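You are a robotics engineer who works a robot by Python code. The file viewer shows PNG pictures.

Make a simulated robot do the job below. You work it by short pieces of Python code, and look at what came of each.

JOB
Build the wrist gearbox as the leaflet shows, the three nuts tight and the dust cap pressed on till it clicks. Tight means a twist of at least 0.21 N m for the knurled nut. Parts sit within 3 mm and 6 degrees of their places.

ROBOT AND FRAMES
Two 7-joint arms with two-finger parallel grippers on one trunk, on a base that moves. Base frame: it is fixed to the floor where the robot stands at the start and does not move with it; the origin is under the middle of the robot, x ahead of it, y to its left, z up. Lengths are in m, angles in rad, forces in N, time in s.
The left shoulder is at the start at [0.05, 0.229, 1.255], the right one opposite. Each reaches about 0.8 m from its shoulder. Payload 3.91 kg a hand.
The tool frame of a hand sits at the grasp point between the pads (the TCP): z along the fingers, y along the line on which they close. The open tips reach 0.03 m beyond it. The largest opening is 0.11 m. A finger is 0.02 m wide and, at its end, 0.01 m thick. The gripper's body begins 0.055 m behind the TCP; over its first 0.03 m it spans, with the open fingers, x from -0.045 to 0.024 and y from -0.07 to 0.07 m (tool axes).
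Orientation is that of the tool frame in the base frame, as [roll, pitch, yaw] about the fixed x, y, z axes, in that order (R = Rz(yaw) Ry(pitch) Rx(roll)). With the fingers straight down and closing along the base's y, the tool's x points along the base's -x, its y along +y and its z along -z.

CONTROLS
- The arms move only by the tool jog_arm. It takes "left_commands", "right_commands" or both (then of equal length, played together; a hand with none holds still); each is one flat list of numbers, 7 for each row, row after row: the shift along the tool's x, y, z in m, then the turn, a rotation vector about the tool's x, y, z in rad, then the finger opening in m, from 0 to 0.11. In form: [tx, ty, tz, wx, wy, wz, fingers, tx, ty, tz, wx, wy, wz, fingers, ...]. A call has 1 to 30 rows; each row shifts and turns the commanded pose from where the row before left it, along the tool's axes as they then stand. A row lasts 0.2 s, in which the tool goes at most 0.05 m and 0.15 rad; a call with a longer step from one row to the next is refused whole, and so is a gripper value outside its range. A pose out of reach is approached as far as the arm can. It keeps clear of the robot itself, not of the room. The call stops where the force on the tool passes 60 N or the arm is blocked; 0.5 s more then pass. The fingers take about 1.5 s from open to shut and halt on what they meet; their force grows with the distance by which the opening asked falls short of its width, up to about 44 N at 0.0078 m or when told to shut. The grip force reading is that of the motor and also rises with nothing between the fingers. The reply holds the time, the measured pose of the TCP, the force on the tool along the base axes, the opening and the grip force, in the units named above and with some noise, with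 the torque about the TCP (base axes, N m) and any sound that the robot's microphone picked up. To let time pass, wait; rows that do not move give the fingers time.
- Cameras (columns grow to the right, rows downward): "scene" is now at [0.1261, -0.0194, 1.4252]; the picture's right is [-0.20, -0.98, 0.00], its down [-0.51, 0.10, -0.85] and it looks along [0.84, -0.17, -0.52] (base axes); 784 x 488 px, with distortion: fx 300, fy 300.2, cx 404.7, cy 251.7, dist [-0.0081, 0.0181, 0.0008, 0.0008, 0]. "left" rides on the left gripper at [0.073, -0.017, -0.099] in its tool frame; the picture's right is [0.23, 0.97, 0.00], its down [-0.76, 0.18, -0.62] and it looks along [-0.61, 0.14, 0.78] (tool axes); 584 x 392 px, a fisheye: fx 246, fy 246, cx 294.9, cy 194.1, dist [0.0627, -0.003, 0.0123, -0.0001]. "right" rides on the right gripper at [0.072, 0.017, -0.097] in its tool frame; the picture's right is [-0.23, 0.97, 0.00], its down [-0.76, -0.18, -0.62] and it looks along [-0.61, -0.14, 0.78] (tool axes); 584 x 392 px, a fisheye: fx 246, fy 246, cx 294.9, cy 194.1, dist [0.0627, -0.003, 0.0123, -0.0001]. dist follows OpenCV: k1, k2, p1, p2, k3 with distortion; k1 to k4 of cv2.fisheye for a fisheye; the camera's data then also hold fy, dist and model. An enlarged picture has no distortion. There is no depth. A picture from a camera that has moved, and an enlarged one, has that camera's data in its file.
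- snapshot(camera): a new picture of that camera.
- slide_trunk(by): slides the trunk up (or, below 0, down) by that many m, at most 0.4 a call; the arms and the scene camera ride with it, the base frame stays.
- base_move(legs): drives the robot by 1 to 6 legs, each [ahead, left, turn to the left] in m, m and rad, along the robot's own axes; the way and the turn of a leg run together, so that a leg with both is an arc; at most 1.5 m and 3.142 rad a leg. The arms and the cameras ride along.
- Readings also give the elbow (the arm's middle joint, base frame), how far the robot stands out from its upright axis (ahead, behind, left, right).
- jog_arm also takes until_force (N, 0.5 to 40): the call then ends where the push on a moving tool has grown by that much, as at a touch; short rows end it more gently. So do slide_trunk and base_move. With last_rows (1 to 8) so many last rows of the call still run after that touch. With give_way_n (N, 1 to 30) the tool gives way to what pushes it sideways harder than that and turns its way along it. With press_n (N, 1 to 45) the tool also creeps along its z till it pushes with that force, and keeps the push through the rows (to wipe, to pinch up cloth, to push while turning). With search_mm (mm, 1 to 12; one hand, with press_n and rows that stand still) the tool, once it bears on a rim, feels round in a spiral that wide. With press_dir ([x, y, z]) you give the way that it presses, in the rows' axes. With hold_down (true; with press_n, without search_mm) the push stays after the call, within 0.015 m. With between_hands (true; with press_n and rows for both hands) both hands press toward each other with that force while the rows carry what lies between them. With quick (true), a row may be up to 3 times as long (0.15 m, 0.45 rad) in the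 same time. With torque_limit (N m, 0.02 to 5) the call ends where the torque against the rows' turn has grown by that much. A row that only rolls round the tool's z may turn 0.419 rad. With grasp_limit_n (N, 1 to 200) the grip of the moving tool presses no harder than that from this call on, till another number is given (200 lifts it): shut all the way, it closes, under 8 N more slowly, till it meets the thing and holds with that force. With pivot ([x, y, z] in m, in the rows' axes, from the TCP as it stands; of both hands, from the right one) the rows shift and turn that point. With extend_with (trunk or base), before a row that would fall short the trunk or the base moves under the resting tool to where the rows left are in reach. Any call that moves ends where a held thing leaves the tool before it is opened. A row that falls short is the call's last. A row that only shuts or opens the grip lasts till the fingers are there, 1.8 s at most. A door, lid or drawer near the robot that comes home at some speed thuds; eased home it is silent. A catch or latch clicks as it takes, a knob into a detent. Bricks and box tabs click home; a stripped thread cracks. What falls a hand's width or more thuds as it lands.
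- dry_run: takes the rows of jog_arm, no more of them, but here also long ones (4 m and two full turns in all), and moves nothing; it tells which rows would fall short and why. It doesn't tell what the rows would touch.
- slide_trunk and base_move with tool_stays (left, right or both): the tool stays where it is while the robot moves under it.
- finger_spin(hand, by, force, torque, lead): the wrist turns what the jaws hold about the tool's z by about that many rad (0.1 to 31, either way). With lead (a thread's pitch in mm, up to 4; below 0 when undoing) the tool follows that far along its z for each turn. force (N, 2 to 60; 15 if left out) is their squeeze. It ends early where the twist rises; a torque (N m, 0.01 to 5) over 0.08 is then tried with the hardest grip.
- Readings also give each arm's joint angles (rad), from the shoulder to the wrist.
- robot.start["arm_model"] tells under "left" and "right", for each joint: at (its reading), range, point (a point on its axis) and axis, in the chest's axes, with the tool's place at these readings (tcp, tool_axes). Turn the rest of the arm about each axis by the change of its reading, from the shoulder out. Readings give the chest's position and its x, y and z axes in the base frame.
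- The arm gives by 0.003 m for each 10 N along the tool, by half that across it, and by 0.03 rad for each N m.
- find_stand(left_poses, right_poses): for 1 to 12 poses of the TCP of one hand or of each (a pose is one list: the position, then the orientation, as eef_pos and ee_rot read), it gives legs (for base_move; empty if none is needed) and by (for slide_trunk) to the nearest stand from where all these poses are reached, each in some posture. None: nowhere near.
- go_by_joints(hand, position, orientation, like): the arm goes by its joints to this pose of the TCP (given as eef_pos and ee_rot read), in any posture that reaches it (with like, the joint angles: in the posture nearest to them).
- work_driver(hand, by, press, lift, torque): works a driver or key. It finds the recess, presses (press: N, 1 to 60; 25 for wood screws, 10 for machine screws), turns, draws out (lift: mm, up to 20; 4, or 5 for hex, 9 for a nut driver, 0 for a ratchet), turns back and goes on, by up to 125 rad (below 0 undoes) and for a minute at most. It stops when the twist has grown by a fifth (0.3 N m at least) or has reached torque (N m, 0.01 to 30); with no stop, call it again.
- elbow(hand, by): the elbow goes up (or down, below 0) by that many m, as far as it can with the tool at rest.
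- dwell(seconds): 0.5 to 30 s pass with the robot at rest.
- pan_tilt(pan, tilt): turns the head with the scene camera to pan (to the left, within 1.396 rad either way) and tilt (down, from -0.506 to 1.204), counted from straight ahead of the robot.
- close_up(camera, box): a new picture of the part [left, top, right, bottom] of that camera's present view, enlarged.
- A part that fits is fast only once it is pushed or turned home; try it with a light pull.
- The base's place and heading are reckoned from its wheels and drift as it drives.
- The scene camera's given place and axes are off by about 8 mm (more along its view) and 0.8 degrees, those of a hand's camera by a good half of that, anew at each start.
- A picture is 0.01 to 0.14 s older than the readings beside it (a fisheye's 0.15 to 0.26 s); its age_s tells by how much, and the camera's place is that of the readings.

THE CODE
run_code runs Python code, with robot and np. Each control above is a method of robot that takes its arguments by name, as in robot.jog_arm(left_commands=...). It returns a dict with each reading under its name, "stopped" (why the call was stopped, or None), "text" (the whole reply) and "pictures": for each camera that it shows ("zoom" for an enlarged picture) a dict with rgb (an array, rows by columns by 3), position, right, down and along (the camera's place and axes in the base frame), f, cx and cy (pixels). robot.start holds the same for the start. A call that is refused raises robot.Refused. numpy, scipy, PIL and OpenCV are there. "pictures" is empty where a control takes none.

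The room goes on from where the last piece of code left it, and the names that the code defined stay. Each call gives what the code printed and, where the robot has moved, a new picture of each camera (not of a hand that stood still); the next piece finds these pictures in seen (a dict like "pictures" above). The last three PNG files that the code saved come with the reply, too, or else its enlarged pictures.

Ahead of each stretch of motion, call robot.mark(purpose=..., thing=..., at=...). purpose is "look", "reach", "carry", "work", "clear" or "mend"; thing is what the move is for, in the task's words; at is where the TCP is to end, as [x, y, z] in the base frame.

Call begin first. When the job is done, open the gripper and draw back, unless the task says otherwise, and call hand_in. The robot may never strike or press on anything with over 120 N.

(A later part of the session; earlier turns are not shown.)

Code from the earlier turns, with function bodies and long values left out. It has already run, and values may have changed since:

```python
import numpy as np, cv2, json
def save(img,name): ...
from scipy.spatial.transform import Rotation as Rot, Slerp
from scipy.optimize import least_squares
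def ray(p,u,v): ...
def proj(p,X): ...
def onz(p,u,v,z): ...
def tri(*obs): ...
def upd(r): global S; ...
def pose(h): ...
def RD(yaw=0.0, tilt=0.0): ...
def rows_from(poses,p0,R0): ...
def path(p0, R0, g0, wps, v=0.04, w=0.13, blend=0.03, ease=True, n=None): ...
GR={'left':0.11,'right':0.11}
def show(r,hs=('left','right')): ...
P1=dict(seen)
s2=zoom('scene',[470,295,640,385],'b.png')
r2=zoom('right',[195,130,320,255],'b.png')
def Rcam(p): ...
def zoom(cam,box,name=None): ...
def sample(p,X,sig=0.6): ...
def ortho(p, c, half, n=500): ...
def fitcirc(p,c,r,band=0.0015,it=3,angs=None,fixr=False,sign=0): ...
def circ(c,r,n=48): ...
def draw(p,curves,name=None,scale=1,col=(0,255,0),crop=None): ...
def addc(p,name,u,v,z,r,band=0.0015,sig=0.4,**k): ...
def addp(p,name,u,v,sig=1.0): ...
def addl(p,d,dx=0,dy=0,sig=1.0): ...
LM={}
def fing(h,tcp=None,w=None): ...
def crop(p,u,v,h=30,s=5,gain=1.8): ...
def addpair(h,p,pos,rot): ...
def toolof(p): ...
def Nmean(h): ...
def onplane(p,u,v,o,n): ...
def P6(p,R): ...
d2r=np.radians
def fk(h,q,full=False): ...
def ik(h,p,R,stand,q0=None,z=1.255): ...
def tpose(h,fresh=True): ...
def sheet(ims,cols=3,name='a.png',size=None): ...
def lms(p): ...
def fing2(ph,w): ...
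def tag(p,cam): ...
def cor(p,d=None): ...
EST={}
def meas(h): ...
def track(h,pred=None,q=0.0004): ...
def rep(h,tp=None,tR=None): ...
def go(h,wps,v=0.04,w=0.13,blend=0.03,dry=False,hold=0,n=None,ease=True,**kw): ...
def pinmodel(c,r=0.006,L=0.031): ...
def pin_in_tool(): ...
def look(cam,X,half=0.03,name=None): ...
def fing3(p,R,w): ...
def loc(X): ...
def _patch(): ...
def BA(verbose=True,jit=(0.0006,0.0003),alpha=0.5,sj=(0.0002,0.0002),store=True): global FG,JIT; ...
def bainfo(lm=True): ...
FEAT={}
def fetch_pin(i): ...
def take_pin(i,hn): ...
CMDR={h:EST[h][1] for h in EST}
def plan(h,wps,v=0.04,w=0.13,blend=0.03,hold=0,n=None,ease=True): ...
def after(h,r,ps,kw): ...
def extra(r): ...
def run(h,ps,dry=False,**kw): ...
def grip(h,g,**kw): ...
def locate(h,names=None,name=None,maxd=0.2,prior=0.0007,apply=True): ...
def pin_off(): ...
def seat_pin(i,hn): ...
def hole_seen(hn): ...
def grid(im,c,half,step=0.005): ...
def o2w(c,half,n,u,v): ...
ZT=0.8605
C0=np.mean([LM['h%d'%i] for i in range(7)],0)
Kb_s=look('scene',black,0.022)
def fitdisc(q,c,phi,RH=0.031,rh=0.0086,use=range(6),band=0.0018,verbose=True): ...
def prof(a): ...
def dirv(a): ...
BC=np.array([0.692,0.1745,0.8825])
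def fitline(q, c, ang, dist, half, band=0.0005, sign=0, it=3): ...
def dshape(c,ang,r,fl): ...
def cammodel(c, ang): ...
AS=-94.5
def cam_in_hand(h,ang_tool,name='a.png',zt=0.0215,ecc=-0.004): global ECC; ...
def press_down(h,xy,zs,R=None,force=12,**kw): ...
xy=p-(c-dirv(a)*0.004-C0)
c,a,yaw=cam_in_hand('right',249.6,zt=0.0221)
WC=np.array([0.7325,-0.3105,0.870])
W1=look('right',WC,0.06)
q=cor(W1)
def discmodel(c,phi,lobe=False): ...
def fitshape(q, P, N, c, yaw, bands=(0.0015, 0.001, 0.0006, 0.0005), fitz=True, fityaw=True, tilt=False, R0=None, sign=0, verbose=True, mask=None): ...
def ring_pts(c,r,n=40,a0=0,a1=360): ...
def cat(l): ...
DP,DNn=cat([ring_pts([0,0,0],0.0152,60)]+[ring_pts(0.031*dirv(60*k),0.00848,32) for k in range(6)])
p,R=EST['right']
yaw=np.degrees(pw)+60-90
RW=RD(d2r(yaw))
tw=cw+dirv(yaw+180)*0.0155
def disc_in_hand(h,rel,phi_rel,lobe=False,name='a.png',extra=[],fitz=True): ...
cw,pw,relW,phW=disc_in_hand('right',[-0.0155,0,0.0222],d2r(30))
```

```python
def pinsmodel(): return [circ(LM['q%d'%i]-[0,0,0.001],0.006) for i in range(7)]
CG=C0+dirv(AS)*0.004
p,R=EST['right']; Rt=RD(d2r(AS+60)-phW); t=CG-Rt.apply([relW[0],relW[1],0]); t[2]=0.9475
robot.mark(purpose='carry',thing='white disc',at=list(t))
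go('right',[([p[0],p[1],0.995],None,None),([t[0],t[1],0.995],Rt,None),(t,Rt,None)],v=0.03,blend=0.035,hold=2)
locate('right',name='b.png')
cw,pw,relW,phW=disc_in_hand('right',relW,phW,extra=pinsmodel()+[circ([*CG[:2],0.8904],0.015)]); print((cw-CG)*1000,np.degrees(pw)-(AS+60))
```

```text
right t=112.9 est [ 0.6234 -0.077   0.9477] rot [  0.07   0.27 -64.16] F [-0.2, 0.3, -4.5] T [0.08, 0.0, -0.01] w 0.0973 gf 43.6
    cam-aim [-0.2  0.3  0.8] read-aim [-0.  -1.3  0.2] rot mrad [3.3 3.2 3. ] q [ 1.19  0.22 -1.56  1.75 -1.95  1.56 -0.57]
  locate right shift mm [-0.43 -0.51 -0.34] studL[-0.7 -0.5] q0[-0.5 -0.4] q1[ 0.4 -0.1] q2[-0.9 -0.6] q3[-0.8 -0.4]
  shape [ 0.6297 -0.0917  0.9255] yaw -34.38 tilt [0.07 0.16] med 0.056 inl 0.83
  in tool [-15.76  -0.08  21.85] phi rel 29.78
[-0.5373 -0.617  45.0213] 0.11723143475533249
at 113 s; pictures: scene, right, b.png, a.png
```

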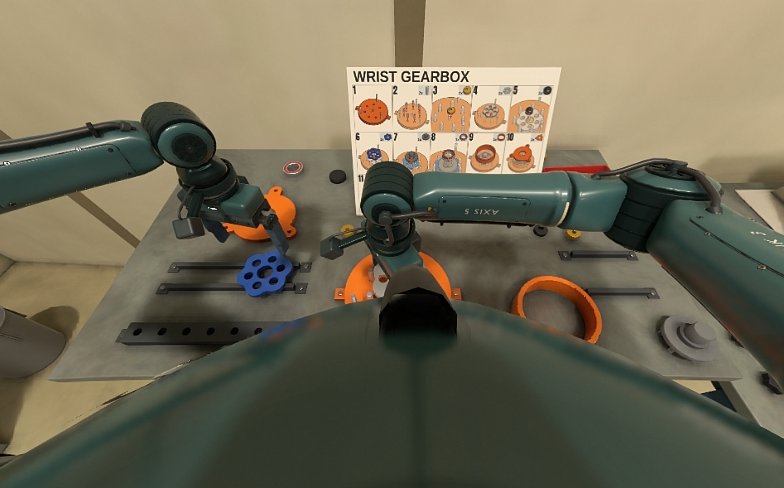

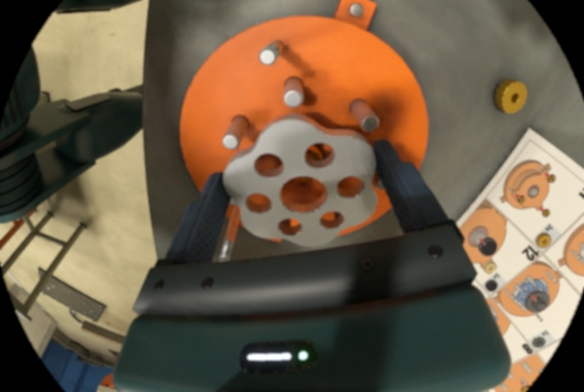

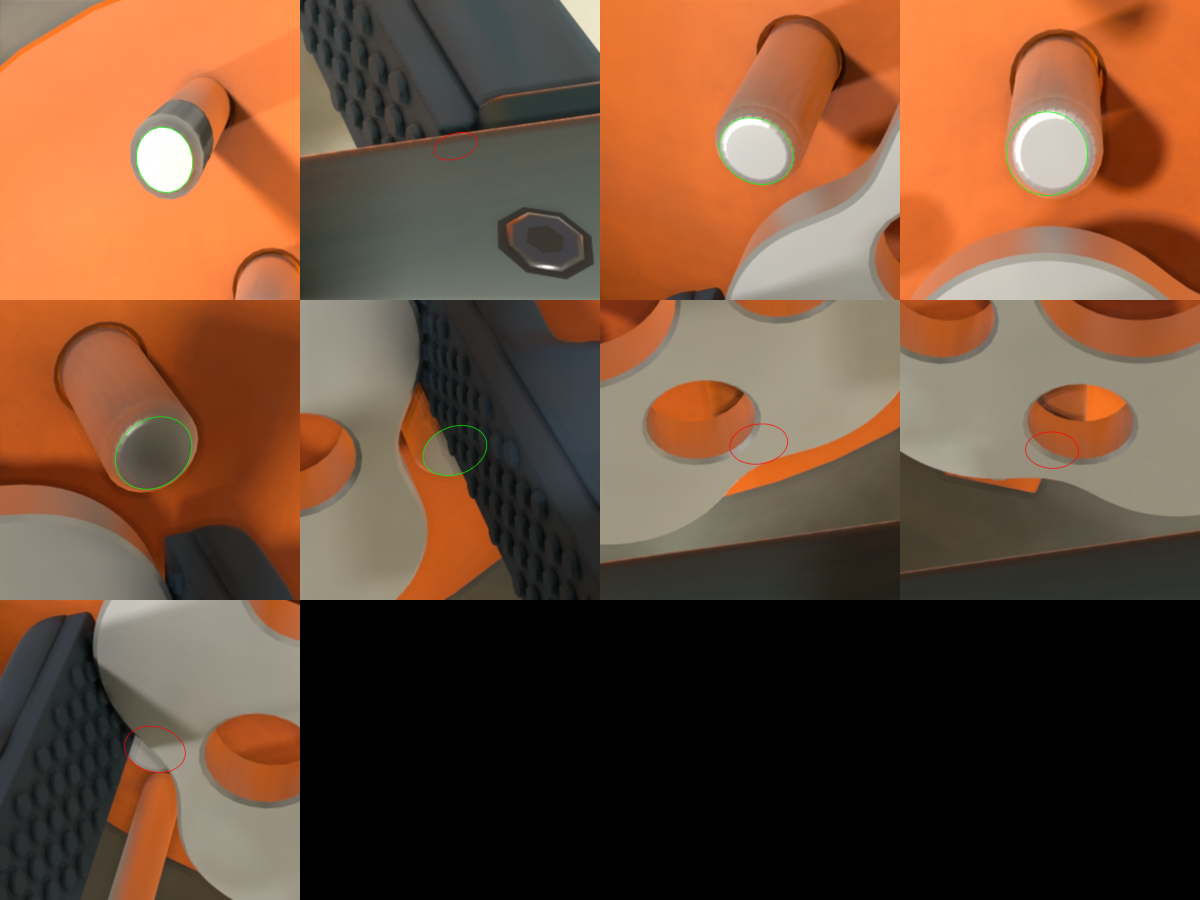

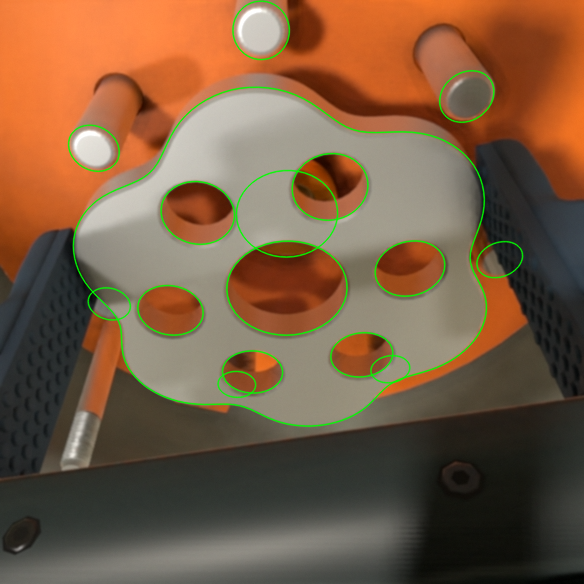

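```python
p,R=EST['right']; xy=p-(cw-CG)
robot.mark(purpose='work',thing='white disc onto the gold cam',at=[xy[0],xy[1],0.9124])
press_down('right',xy,[0.9468,0.9455,0.944,0.9425,0.940,0.936,0.931,0.927,0.924,0.9225,0.921,0.919,0.916,0.9135,0.912,0.9105,0.909,0.9075,0.906],force=7)
locate('right'); print(EST['right'][0])
cw,pw,relW2,phW2=disc_in_hand('right',relW,phW,extra=pinsmodel()); print((cw-CG)*1000,np.degrees(pw)-(AS+60))
```

```text
>> stopped in row 19 (right hand): the force on the tool changed by as much as was asked; the commanded pose now lies on the row's line, as far along as the tool got | 
right t=117.2 est [ 0.6243 -0.0766  0.9134] rot [  0.11   0.08 -64.14] F [0.6, 0.6, -2.9] T [0.03, -0.08, 0.04] w 0.0973 gf 43.5
    cam-aim [ 0.6 -0.1  6.5] read-aim [0.9 0.7 8.2] rot mrad [2.3 0.1 3.4] q [ 1.14  0.21 -1.61  1.69 -2.    1.5  -0.6 ]
  locate right shift mm [-0.3   0.41 -1.25] studL[-0.   0.7] q0[0.  1.3] q1[-0.6  1.3] q2[-1.   0.8] q3[-1.3  1.3] q6[-0.   1.9]
[ 0.624  -0.0762  0.9121]
  shape [ 0.6308 -0.0904  0.8901] yaw -34.37 tilt [ 0.02 -0.04] med 0.072 inl 0.76
  in tool [-15.83  -0.08  21.98] phi rel 29.76
[0.569  0.6678 9.6456] 0.12785142719595655
at 117 s; pictures: scene, right, a.png
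```

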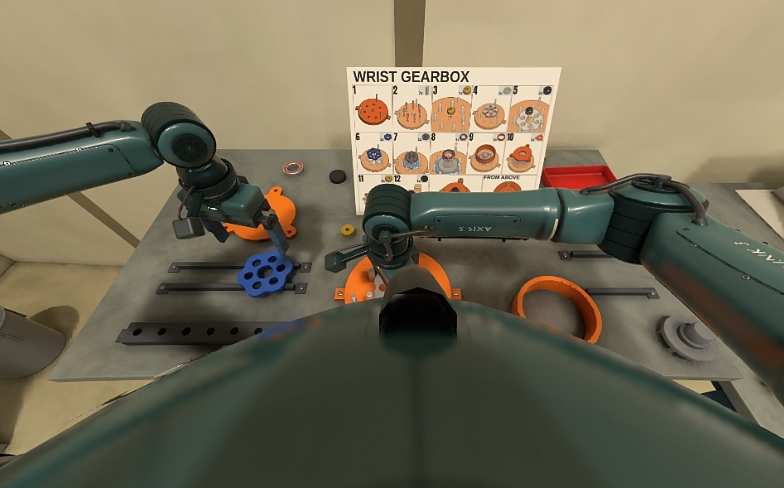

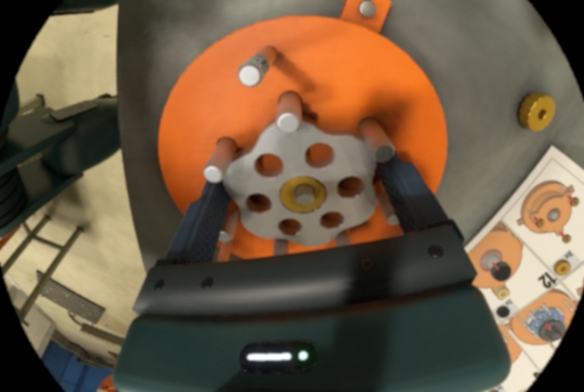

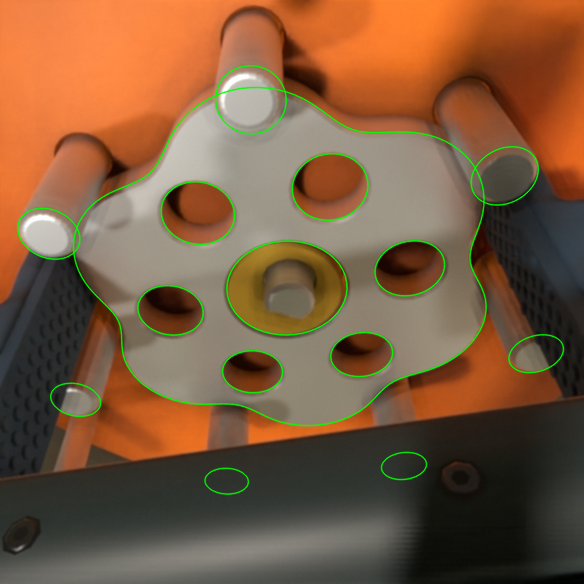

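```python
p1=tag(dict(P1['scene']),'scene'); p1['ep']=0; pn=tag(dict(seen['scene']),'scene')
LF={}
for n,a,b in [('TL',(344.5,184),(347,67)),('TR',(479.5,180.5),(561,67)),('BL',(351,286),(356,214)),('BR',(485,276.5),(534,214))]:
    LF[n],e=tri((cor(p1),*a),(cor(pn),*b)); print(n,LF[n],e)
kb,rr,e,_=fitcirc(cor(Kb_s),[0.7667,-0.4222,0.8698],0.01495,band=0.001); print(kb,rr,e); print(fitline(cor(Kb_s),kb,-9.9,0.0083,0.003,band=0.0005))
```

```text
TL [ 0.9726 -0.0178  1.1356] [0.0003 0.0003]
TR [ 0.9774 -0.4391  1.1186] [0.0015 0.0015]
BL [ 0.8528 -0.0034  0.8601] [0.0019 0.0019]
BR [ 0.8317 -0.4336  0.8478] [0.0019 0.0019]
[ 0.7664 -0.422   0.8698] 0.014938583171036177 3.890559669451118e-05
(np.float64(-11.13900128662622), np.float64(0.00827088889814957), np.float64(0.07713526728181065))
at 117 s; pictures: none, as the robot has not moved
```

```python
p,R=EST['right']; robot.mark(purpose='clear',thing='white disc',at=list(p)); grip('right',0.106)
RK=RD(d2r(-15)); tk=np.array([kb[0],kb[1],0.913])
robot.mark(purpose='reach',thing='black cam',at=list(tk)); p,R=EST['right']
go('right',[([p[0],p[1],0.995],None,0.106),([tk[0]-0.01,tk[1],0.985],RK,0.05),(tk,RK,0.046)],blend=0.035,hold=2)
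K2=look('right',kb,0.022); q=cor(K2)
best=min([fitcirc(q,kb+[dx,dy,0],0.01495,band=0.0008,it=4) for dx in(-.0015,0,.0015) for dy in(-.0015,0,.0015)],key=lambda x:x[2]+abs(x[1]-0.01495)); k2=best[0]; print(best[:3])
a,d,e=fitline(q,k2,-10.5,0.0083,0.003,band=0.0004); print(a,d,e); ECC=0.004
q['rgb']=np.clip(q['rgb']*2.,0,255).astype(np.uint8); save(draw(q,cammodel(k2+[0,0,0.0007],a)),'a.png')
```

```text
right t=117.7 est [ 0.624  -0.0762  0.9123] rot [  0.15   0.07 -64.13] F [0.5, -0.9, -0.3] T [0.0, -0.01, 0.01] w 0.1067 gf 0.1
    cam-aim [ 0.2 -0.8  0.6] read-aim [0.5 0.1 2.3] rot mrad [ 2.7 -0.4  3.5] q [ 1.14  0.21 -1.61  1.69 -2.    1.5  -0.6 ]
right t=121.7 est [ 0.7668 -0.4224  0.9125] rot [ -0.08  -0.08 -14.75] F [0.4, 0.1, 0.5] T [-0.01, 0.02, -0.02] w 0.0461 gf 0.0
    cam-aim [ 1.1 -1.4 -0.7] read-aim [ 0.5 -0.4 -1.7] rot mrad [-1.5 -1.3  4.4] q [ 1.22  0.77 -1.5   1.25 -1.76  1.32 -2.47]
(array([ 0.7664, -0.4215,  0.8698]), np.float64(0.014868560881725041), 4.5934077793521703e-05)
-10.880323996764307 0.008304055923493156 0.007787097704966624
at 122 s; pictures: scene, right, a.png
```

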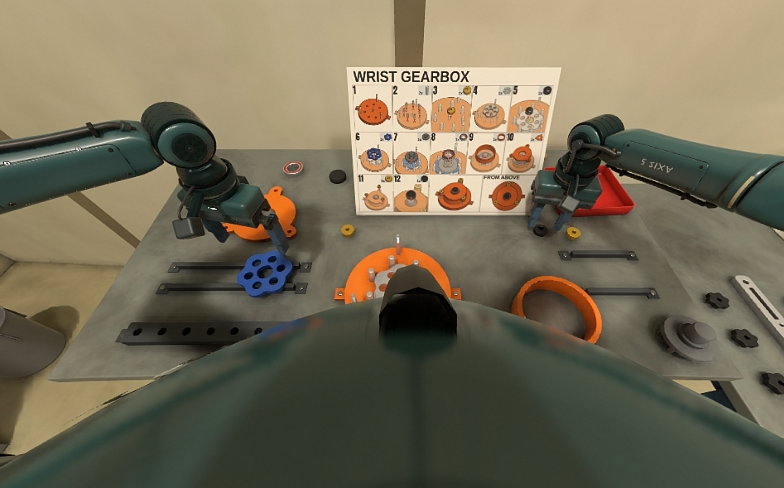

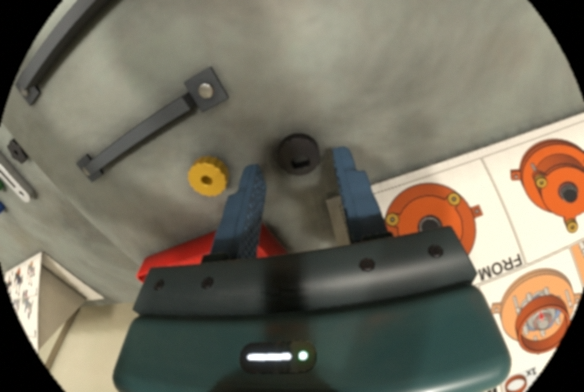

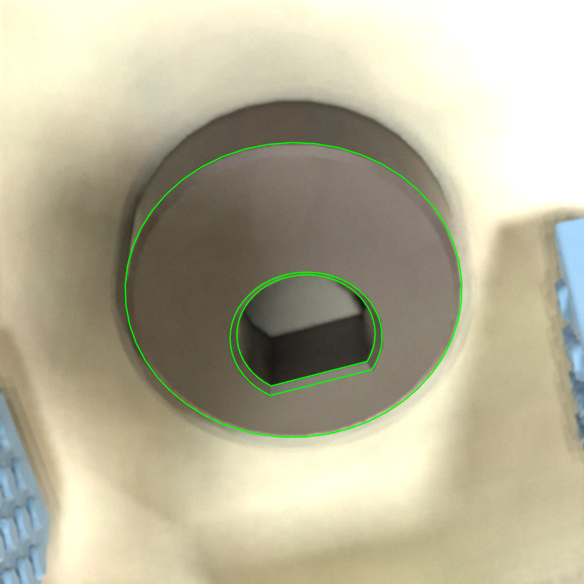

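```python
NB1=look('right',LM['nutB'],0.022)
t=np.array([k2[0]+0.0003,k2[1],0.8915]); robot.mark(purpose='reach',thing='black cam',at=list(t))
go('right',[(t,RK,0.042)],v=0.015); grip('right',0.024)
c,a,yaw=cam_in_hand('right',-10.88+14.8,zt=0.022,ecc=0.004); relK=a-yaw
p,R=EST['right']; off=R.inv().apply(c-p); off[2]=0
CB=C0-dirv(AS)*0.004; Rt=RD(d2r(AS-relK)); t=CB-Rt.apply(off); t[2]=0.9365
robot.mark(purpose='carry',thing='black cam',at=list(t))
go('right',[([p[0]-0.01,p[1],0.99],None,None),([t[0],t[1],0.99],Rt,None),(t,Rt,None)],blend=0.04,hold=2)
locate('right',name='b.png')
c,a,yaw=cam_in_hand('right',relK,zt=0.022,ecc=0.004)
print('hole-shaft',(c+dirv(a)*0.004-C0)*1000,a-AS)
```

```text
right t=122.8 est [ 0.7664 -0.4215  0.8917] rot [ -0.03  -0.14 -14.83] F [-1.0, 0.2, -0.2] T [0.02, 0.03, -0.02] w 0.0427 gf 0.1
    cam-aim [-1.8  0.2  0.7] read-aim [-0.1  0.3  0.7] rot mrad [-0.8 -2.3  2.9] q [ 1.18  0.75 -1.51  1.22 -1.77  1.28 -2.48]
right t=123.9 est [ 0.7662 -0.4214  0.8918] rot [ -0.06  -0.16 -14.84] F [-0.2, -0.2, 0.7] T [-0.03, 0.01, 0.05] w 0.0292 gf 25.6
    cam-aim [-1.4  0.2  0.5] read-aim [0.2 0.3 0.5] rot mrad [-1.3 -2.6  2.9] q [ 1.18  0.75 -1.51  1.22 -1.77  1.28 -2.48]
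  cam in tool [-0.44 -0.05 22.7 ] r 14.85 0.033 flat -10.89 rel 3.95 8.34 0.006
right t=128.0 est [ 0.6305 -0.0828  0.9366] rot [  0.04  -0.03 -98.33] F [0.4, -0.2, -0.7] T [0.01, -0.02, -0.02] w 0.0292 gf 25.9
    cam-aim [-1.  -0.1  0.5] read-aim [-0.7 -0.6  0. ] rot mrad [-0.  -0.7  2.1] q [ 1.15  0.23 -1.54  1.72 -1.99  1.57 -0.02]
  locate right shift mm [-0.26 -0.31  0.11] studL[-0.1 -0.5] studF[-0.  -0.4] q2[-0.8  0.1] q3[-0.2 -0.5] q4[-0.2 -0.7] q5[-0. -1.]
  cam in tool [-0.52 -0.03 22.7 ] r 14.92 0.02 flat -94.81 rel 3.51 8.25 0.028
hole-shaft [-0.667  -0.5742 33.5618] -0.313134399162621
at 128 s; pictures: scene, right, b.png, a.png
```

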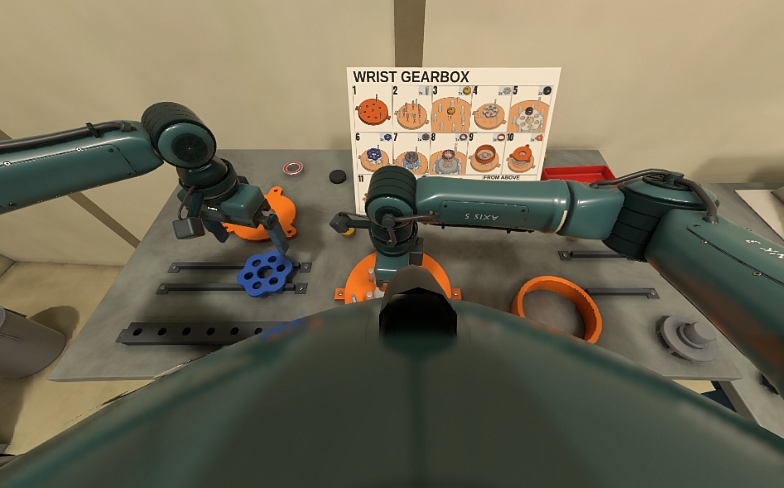

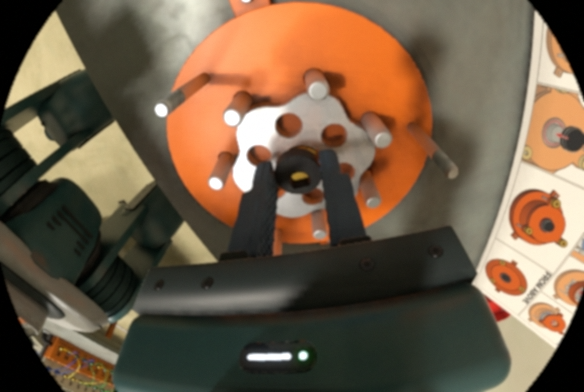

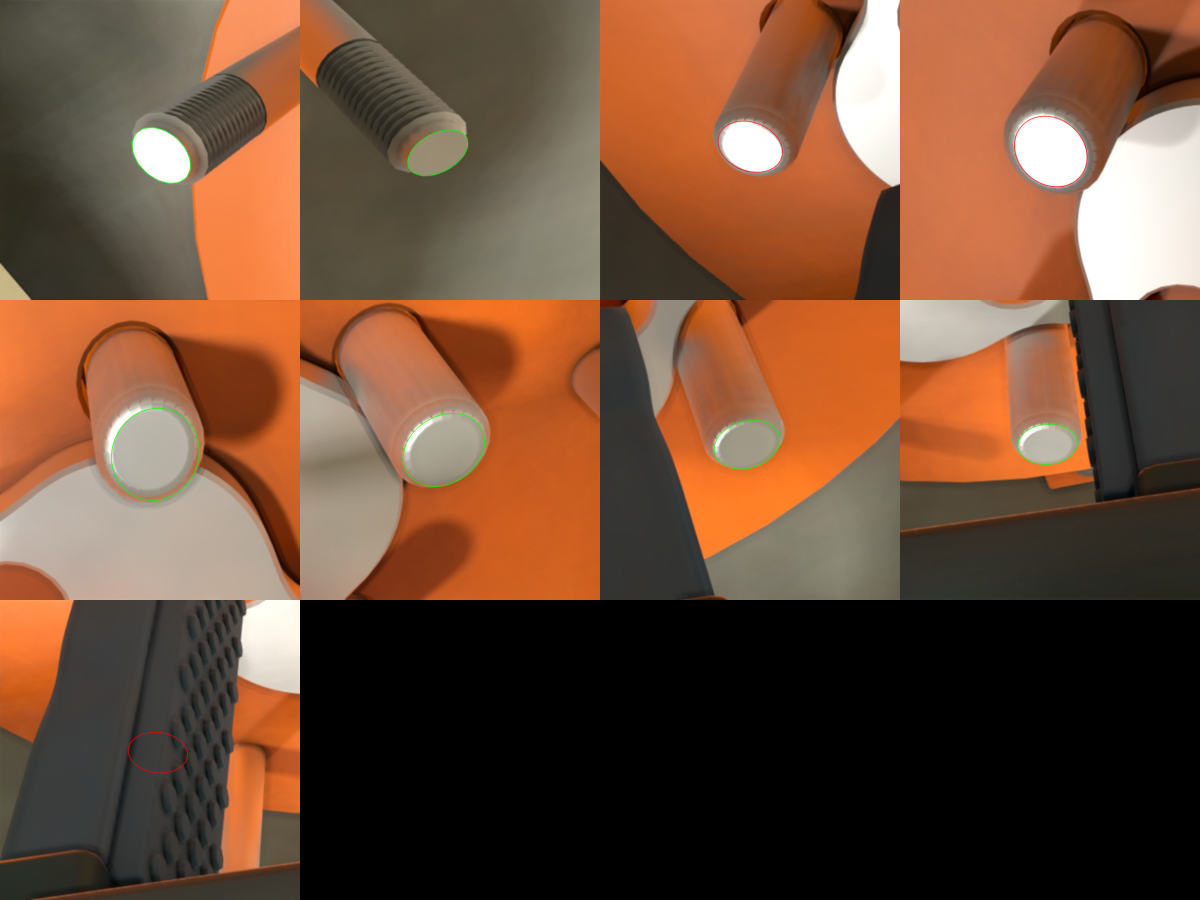

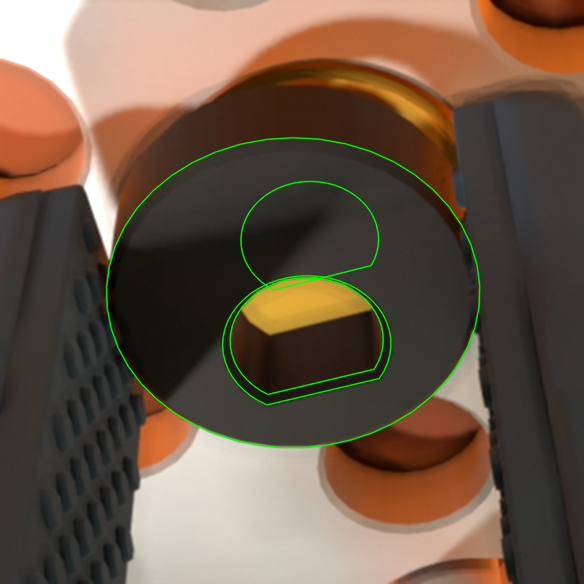

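```python
p,R=EST['right']; xy=p-(c+dirv(a)*0.004-C0)*0.9
robot.mark(purpose='work',thing='black cam onto the shaft',at=[xy[0],xy[1],0.923])
press_down('right',xy,[0.9355,0.9335,0.9315,0.929,0.926,0.9235,0.9215,0.9195,0.9175,0.9155],force=10)
c,a,yaw=cam_in_hand('right',relK,zt=0.022,ecc=0.004); print(c)
```

```text
>> stopped in row 10 (right hand): the force on the tool changed by as much as was asked; the commanded pose now lies on the row's line, as far along as the tool got | 
right t=130.5 est [ 0.6315 -0.0828  0.9237] rot [  0.07  -0.12 -98.4 ] F [-0.1, -0.4, 1.4] T [0.04, 0.0, 0.02] w 0.0292 gf 26.5
    cam-aim [ 0.4 -0.9  8.4] read-aim [0.8 0.6 8.1] rot mrad [-0.7 -2.1  0.8] q [ 1.13  0.22 -1.56  1.7  -2.01  1.54 -0.03]
  cam in tool [-0.58 -0.02 22.7 ] r 14.93 0.025 flat -94.78 rel 3.62 8.25 0.023
[ 0.6314 -0.0833  0.901 ]
at 131 s; pictures: scene, right, a.png
```

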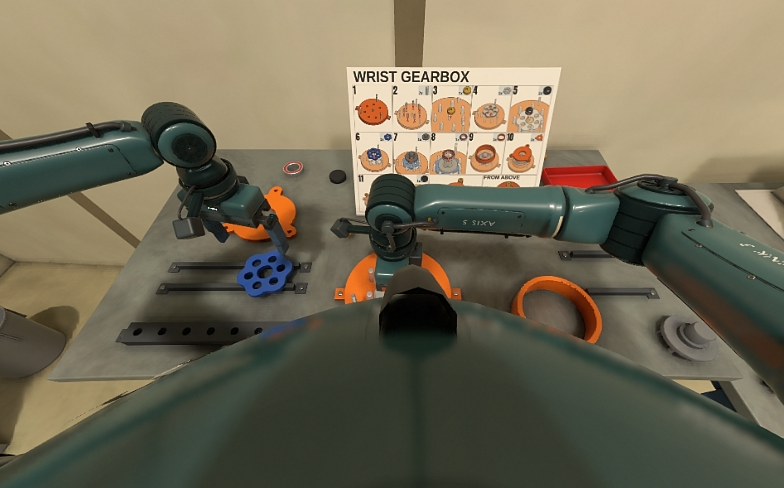

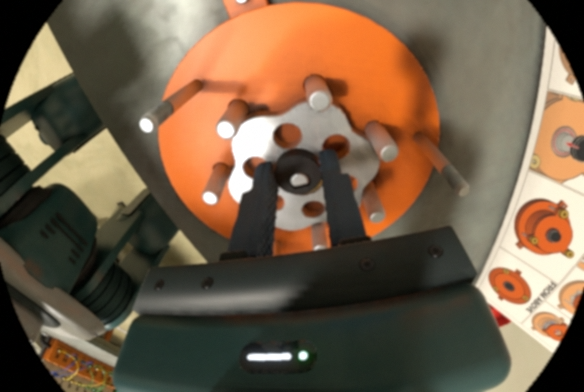

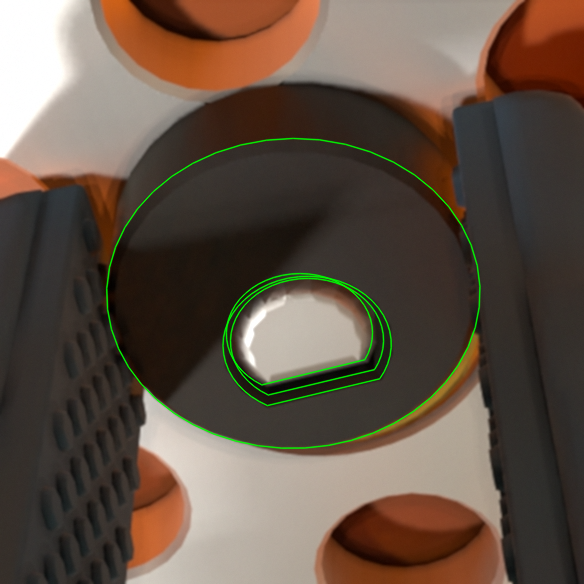

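```python
fl=np.array([0.511,-0.595,0.885])
F_s=look('scene',fl,0.045); save(np.clip(F_s['rgb']*1.5,0,255).astype(np.uint8),'a.png')
sheet([np.clip(s2['rgb'][150:350,520:760]*1.5,0,255).astype(np.uint8).repeat(3,0).repeat(3,1),np.clip(r2['rgb'][50:300,0:300]*1.5,0,255).astype(np.uint8).repeat(3,0).repeat(3,1)],2,'b.png')
lf=zoom('scene',[385,128,460,175],'c.png')
```

```text
at 131 s; pictures: a.png, b.png, c.png
```

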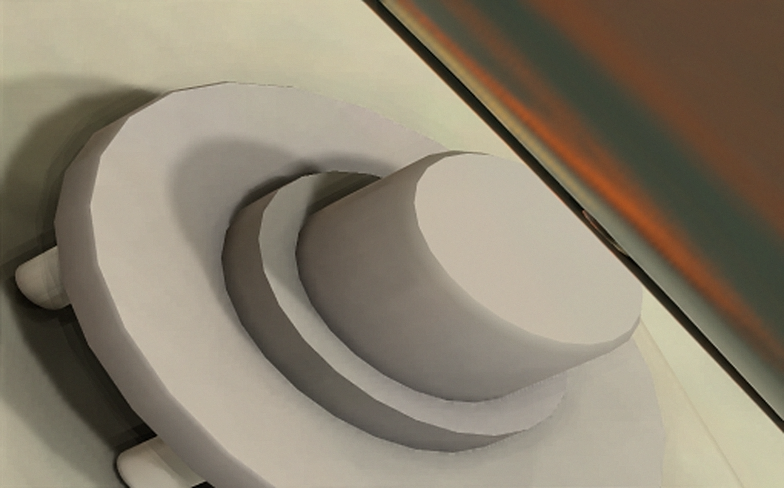

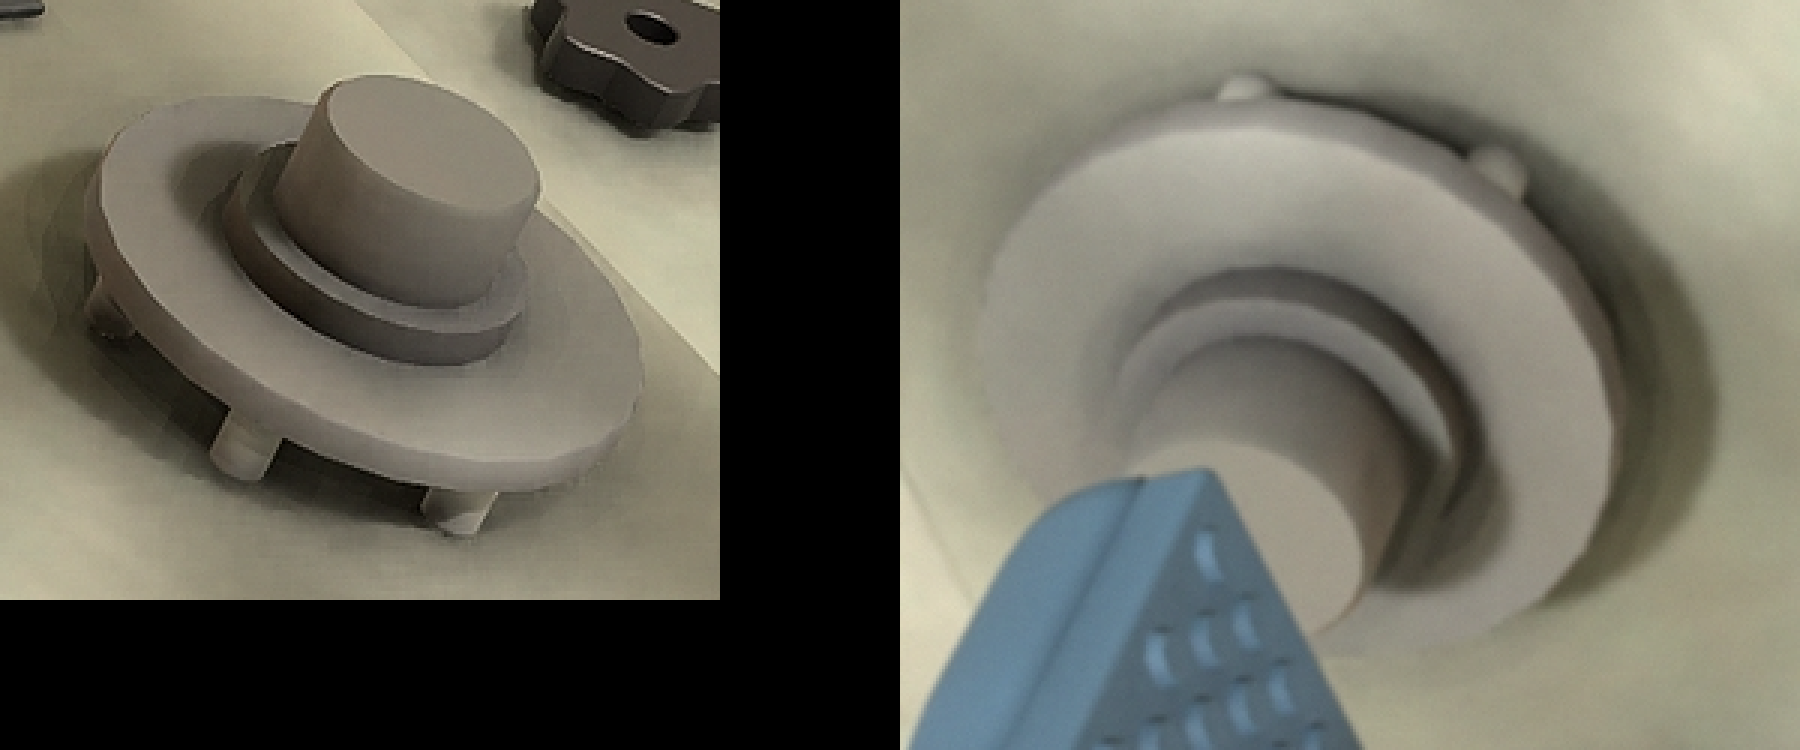

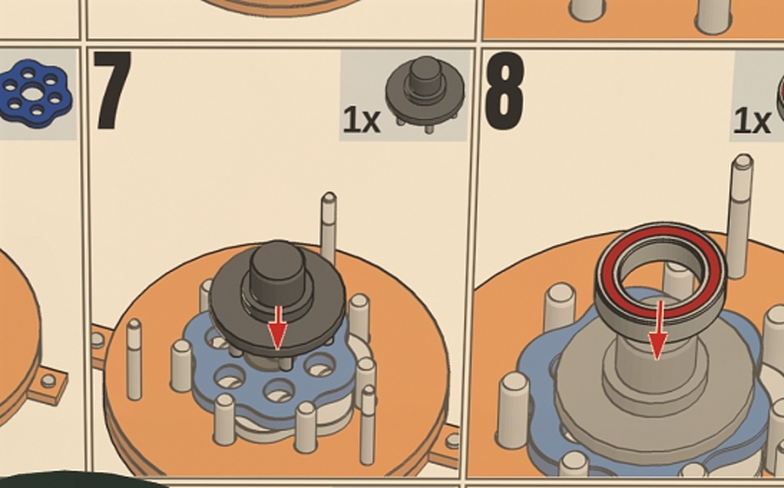

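```python
qa,qb=cor(F_s),cor(s2)
ht,e=tri((qa,528,248),(qb,520+433/3,150+146/3)); print('hub top',ht,e)
for q in(qa,qb): print(fitcirc(q,ht,0.0145,band=0.001)[:3])
# pin tips seen from the scene camera
for uv in [(520+240/3,150+463/3),(520+457/3,150+517/3),(520+108/3,150+322/3)]:
    X=onz(qb,*uv,ZT); d=X-ht; print(X,np.hypot(*d[:2]),np.degrees(np.arctan2(d[1],d[0])))
def flmodel(c,phi,H=0.054):
    c=np.array(c); o=[circ(c,0.0145),circ(c-[0,0,FD['hub']],0.015),circ(c-[0,0,FD['hub']],FD['rc']),circ(c-[0,0,FD['col']],FD['rc']),circ(c-[0,0,FD['col']],FD['rp']),circ(c-[0,0,FD['pl']],FD['rp'])]
    return o+[circ(c-[0,0,FD['H']]+0.031*dirv(np.degrees(phi)+60*k),0.004) for k in range(6)]
FD=dict(hub=0.022,rc=0.02,col=0.028,rp=0.039,pl=0.034,H=ht[2]-ZT)
qq=dict(qb); 
sheet([draw(qa,flmodel(ht,d2r(0))),draw(qb,flmodel(ht,0),scale=3,crop=(520,150,760,350))],2)
```

```text
hub top [ 0.5002 -0.5852  0.9131] [0.0005 0.0005]
(array([ 0.5005, -0.5859,  0.9131]), np.float64(0.014849077328773934), 4.8827076001713154e-05)
(array([ 0.5013, -0.5852,  0.9131]), np.float64(0.014880297334592974), 0.00017611394558840823)
[ 0.4849 -0.5558  0.8605] 0.0332122215204983 117.49029200978087
[ 0.4682 -0.5827  0.8605] 0.03213508021415333 175.4851673361596
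[ 0.5155 -0.5558  0.8605] 0.033227570504154716 62.51587791143358
at 131 s; pictures: a.png
```

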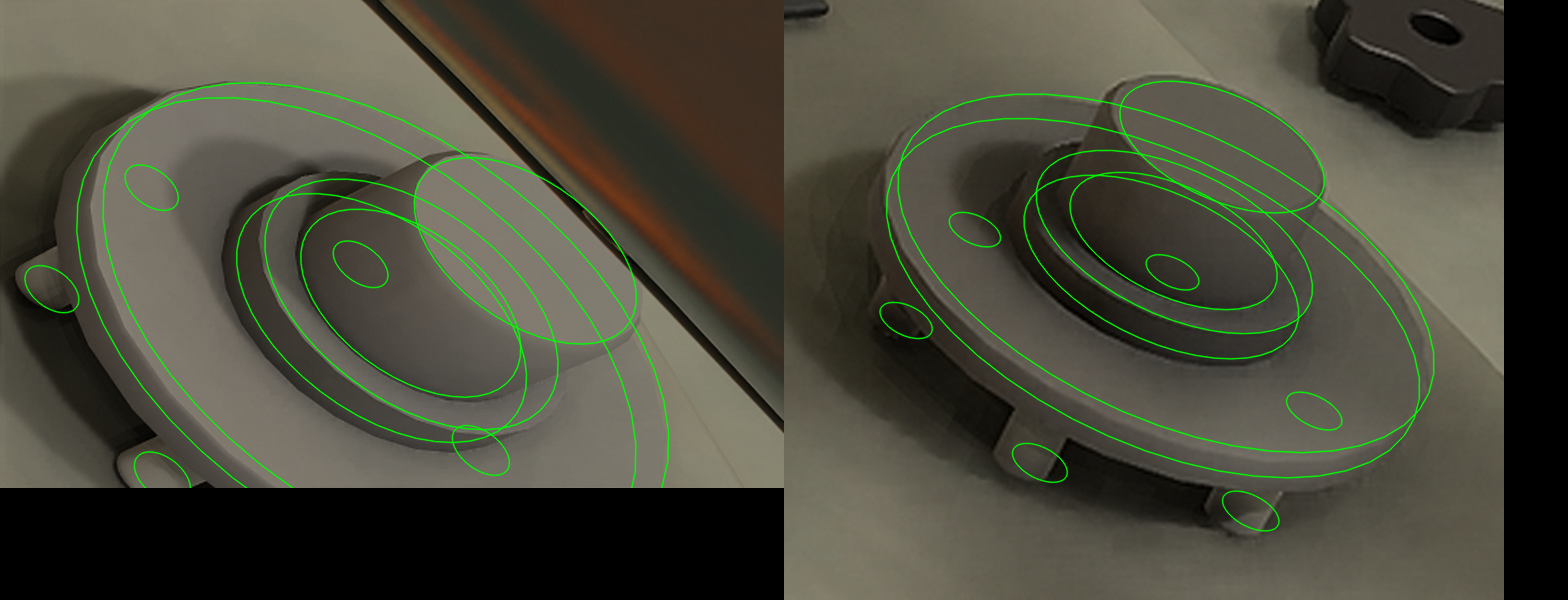

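```python
p,R=EST['right']; robot.mark(purpose='clear',thing='black cam',at=list(p)); grip('right',0.04)
RF=RD(d2r(-40)); tf=np.array([0.5005,-0.5845,0.955])
robot.mark(purpose='reach',thing='output flange',at=list(tf)); p,R=EST['right']
go('right',[([p[0],p[1],0.995],None,0.04),([tf[0],tf[1],0.995],RF,0.046),(tf,RF,0.046)],blend=0.035,hold=2)
track('left',EST['left'][0],0.0002)
for n in('scrA','scrB','scrC','scrD','scrRack'): FEAT[n]=(0.0042,0.0008,0)
B1=look('left',BC,0.058); q=cor(B1); cb,pb,_=fitdisc(q,BC,d2r(-17.5)); cb,pb,tl=fitshape(q,DP,DNn,cb,pb,tilt=True); cb,pb=fitshape(q,DP,DNn,cb,pb)
q['rgb']=np.clip(q['rgb']*1.5,0,255).astype(np.uint8); save(draw(q,discmodel(cb,pb,True)),'a.png')
```

```text
right t=131.1 est [ 0.6315 -0.0828  0.9237] rot [  0.02  -0.1  -98.42] F [-0.2, -0.5, -0.1] T [0.05, -0.02, 0.0] w 0.0401 gf 0.0
    cam-aim [-0.1 -0.9  0.1] read-aim [ 0.2  0.7 -0.2] rot mrad [-0.9 -1.2  0.4] q [ 1.13  0.22 -1.56  1.7  -2.01  1.54 -0.03]
right t=135.2 est [ 0.5004 -0.5845  0.9539] rot [  0.05  -0.11 -39.92] F [0.3, -0.7, -0.6] T [0.0, 0.0, -0.01] w 0.045 gf 0.1
    cam-aim [-0.8 -0.7 -1.9] read-aim [ 0.3  0.6 -2.3] rot mrad [ 0.1 -2.1  1.4] q [ 1.08  1.75 -1.55  1.97 -1.67  1.11 -2.28]
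  disc [0.6915 0.1745 0.8825] phi -17.43 RH 31.05 rh 8.98 n 6 res 0.38
  shape [0.6914 0.1745 0.8828] yaw -17.57 tilt [0.01 0.07] med 0.044 inl 0.87
  shape [0.6914 0.1745 0.8828] yaw -17.57 tilt [0. 0.] med 0.044 inl 0.87
at 135 s; pictures: scene, right, a.png
```

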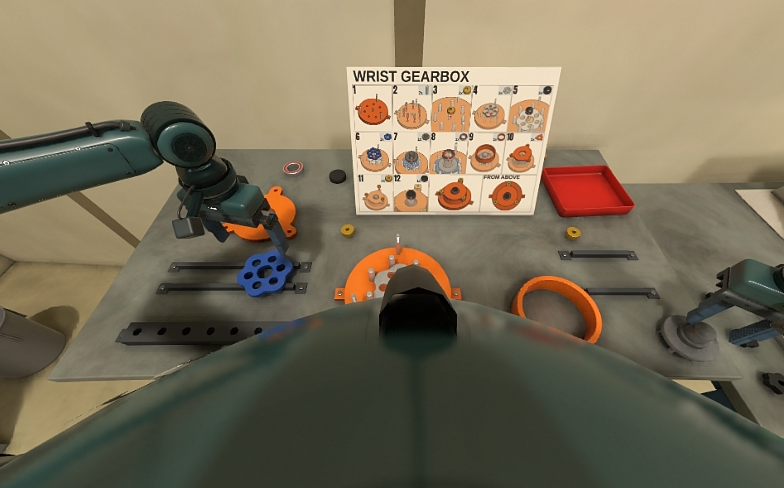

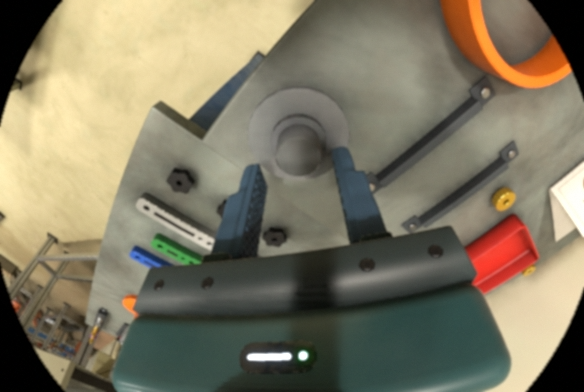

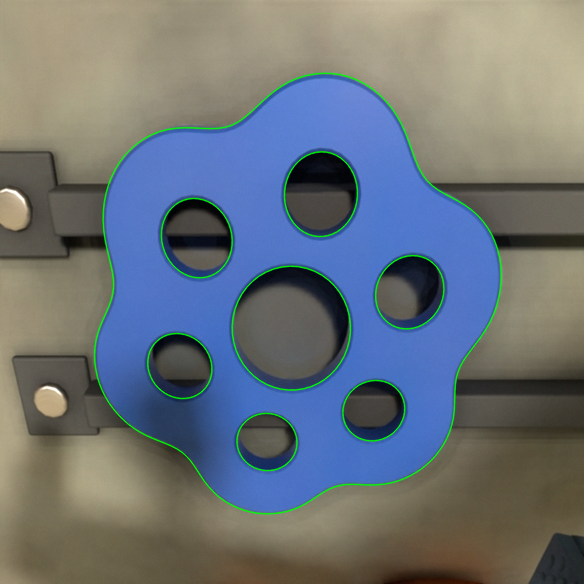

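```python
RB=RD(pb); t=cb+dirv(np.degrees(pb))*0.0155; t[2]=cb[2]+0.0212
robot.mark(purpose='reach',thing='blue disc',at=list(t))
go('left',[(t,RB,0.11)],v=0.025); grip('left',0.09)
cb,pb,relB,phB=disc_in_hand('left',[0.0155,0,0.0212],0,lobe=True)
assert abs(relB[2]-0.0212)<0.002
p,R=EST['left']; Rt=RD(d2r(AS)-phB); t=CB-Rt.apply([relB[0],relB[1],0]); t[2]=0.9128+0.003+relB[2]+0.0094
wp=[([p[0],p[1],0.995],None,None),([t[0],t[1],0.995],Rt,None),(t,Rt,None)]
go('left',wp,dry=True)
robot.mark(purpose='carry',thing='blue disc',at=list(t))
go('left',wp,v=0.03,blend=0.035,hold=2)
locate('left',name='b.png')
cb,pb,relB,phB=disc_in_hand('left',relB,phB,lobe=True,extra=pinsmodel()+[circ([*CB[:2],0.9004],0.015)]); print((cb-CB)*1000,np.degrees(pb)-AS)
```

```text
left t=136.7 est [0.706  0.1698 0.9041] rot [ -0.24  -0.03 -17.62] F [-0.8, 0.4, 0.3] T [0.06, 0.0, 0.03] w 0.1093 gf 0.0
    cam-aim [-0.8  0.1  1. ] read-aim [ 0.1 -0.6  0. ] rot mrad [-4.3  0.2 -0.9] q [ 1.13  0.98 -1.53  1.77  1.26 -1.3   0.6 ]
left t=137.2 est [0.706  0.1699 0.9041] rot [ -0.02   0.02 -17.5 ] F [0.9, 1.2, 2.8] T [0.0, 0.02, -0.01] w 0.0977 gf 34.9
    cam-aim [-0.2  1.   0.3] read-aim [ 0.5 -0.3 -0.3] rot mrad [-0.3  0.5  1.1] q [ 1.13  0.98 -1.53  1.77  1.26 -1.3   0.6 ]
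  shape [0.6908 0.1746 0.8826] yaw -17.42 tilt [-0.09  0.22] med 0.055 inl 0.81
  in tool [15.92 -0.11 21.52] phi rel 0.08
16 rows every row is in reach
left t=141.2 est [ 0.6294 -0.0986  0.9471] rot [ -0.66  -0.02 -94.77] F [0.1, -0.4, -4.2] T [-0.07, 0.02, 0.0] w 0.0977 gf 43.4
    cam-aim [-0.5  1.7  1.2] read-aim [-0.6 -0.3  0.5] rot mrad [-7.2  7.3 -3.2] q [ 1.27  0.29 -1.64  1.78  1.26 -1.48 -0.06]
  locate left shift mm [ 0.56 -0.65 -0.36] studF[ 0.7 -0.5] q0[ 0.3 -0.3] q1[ 1.4 -1.2] q2[-0.3 -0.3] q6[ 0.7 -0.5]
  shape [ 0.631  -0.0834  0.9254] yaw -94.66 tilt [-0.08  0.52] med 0.08 inl 0.76
  in tool [16.06 -0.19 21.3 ] phi rel 0.11
[ 0.1196 -0.3255 44.8988] -0.1588628652435915
at 141 s; pictures: scene, left, b.png, a.png
```

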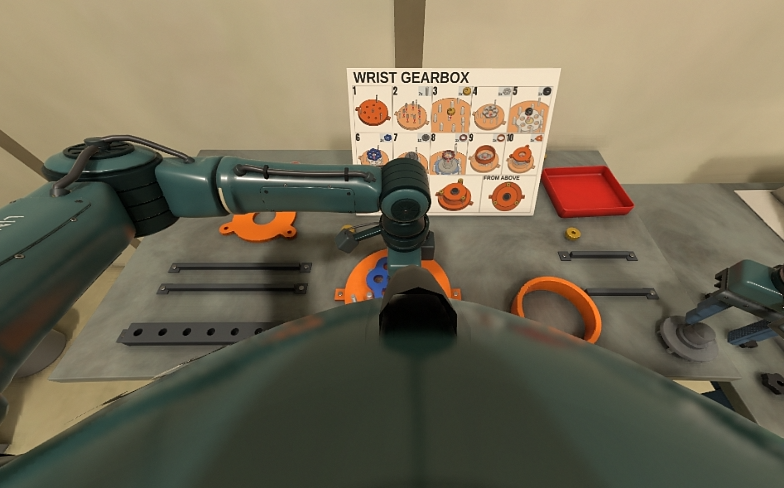

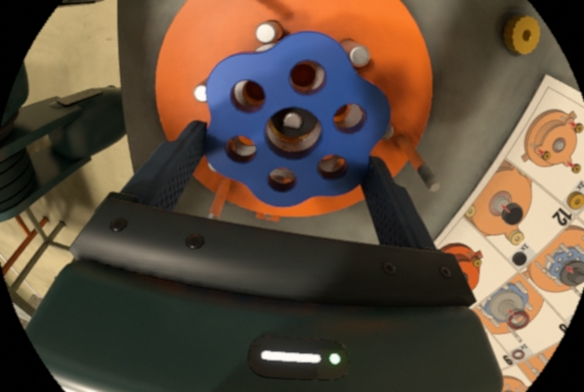

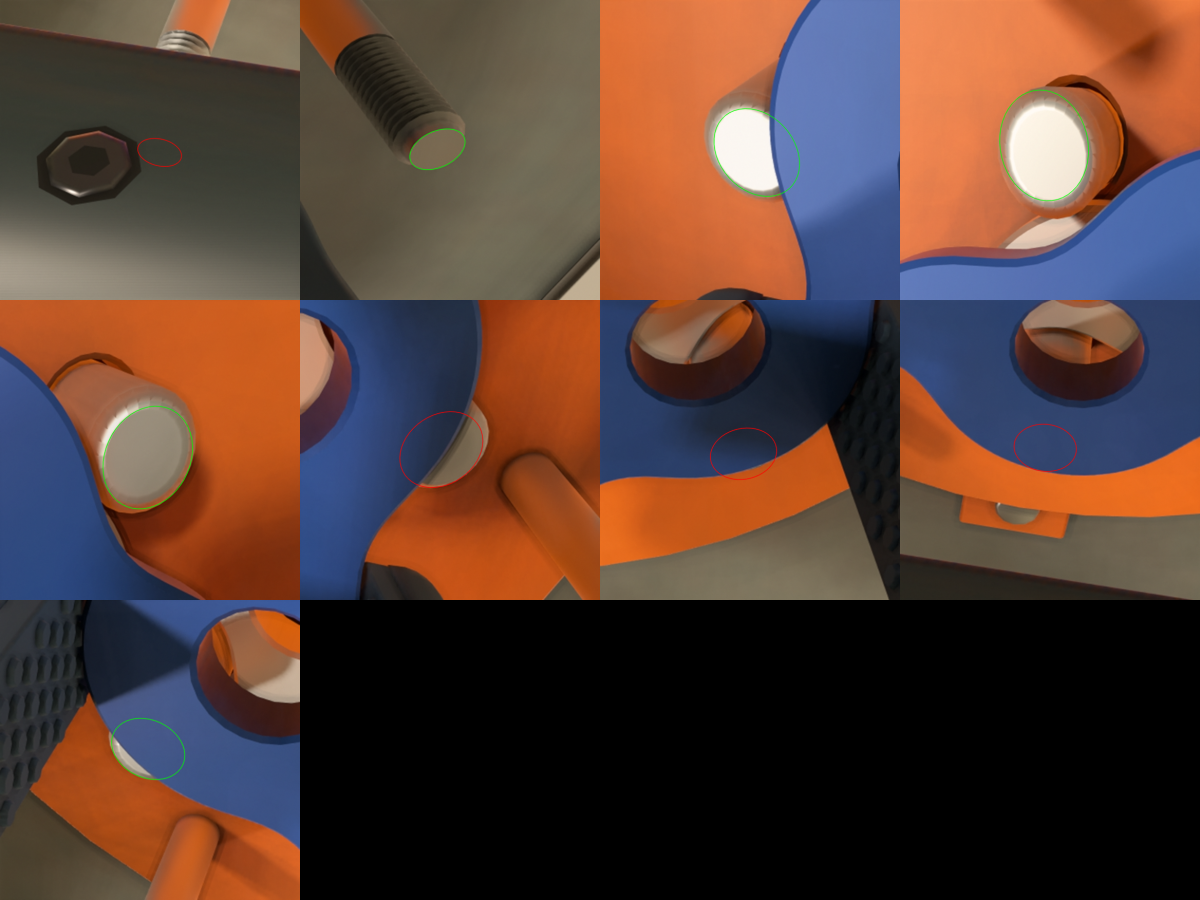

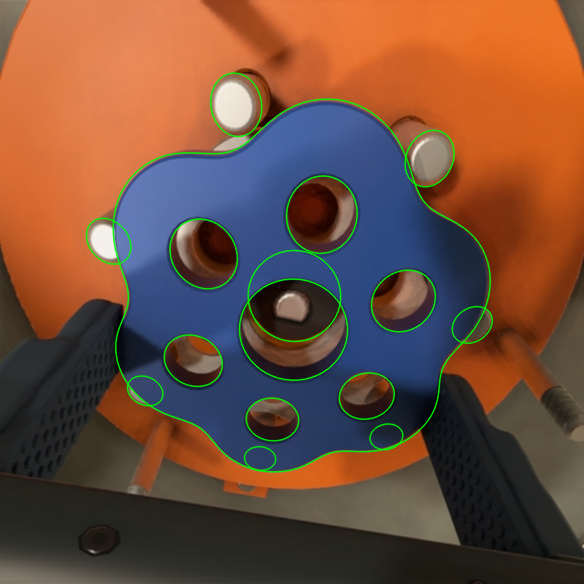

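```python
v=look('left',[C0[0],C0[1],0.9005],0.018); q=cor(v)
x=fitcirc(q,[*CB[:2],0.9004],0.01495,band=0.0012,angs=np.radians(np.linspace(-150,-40,40)),fixr=True,it=4); print((x[0]-CB)*1000,x[2])
save(draw(q,[dshape([C0[0],C0[1],0.9001],AS,0.006,0.004),circ([*CB[:2],0.9004],0.015),circ(cb,0.01525)]),'a.png')
```

```text
[ 0.1268  0.329  19.9395] 4.3671950499802464e-05
at 141 s; pictures: a.png
```

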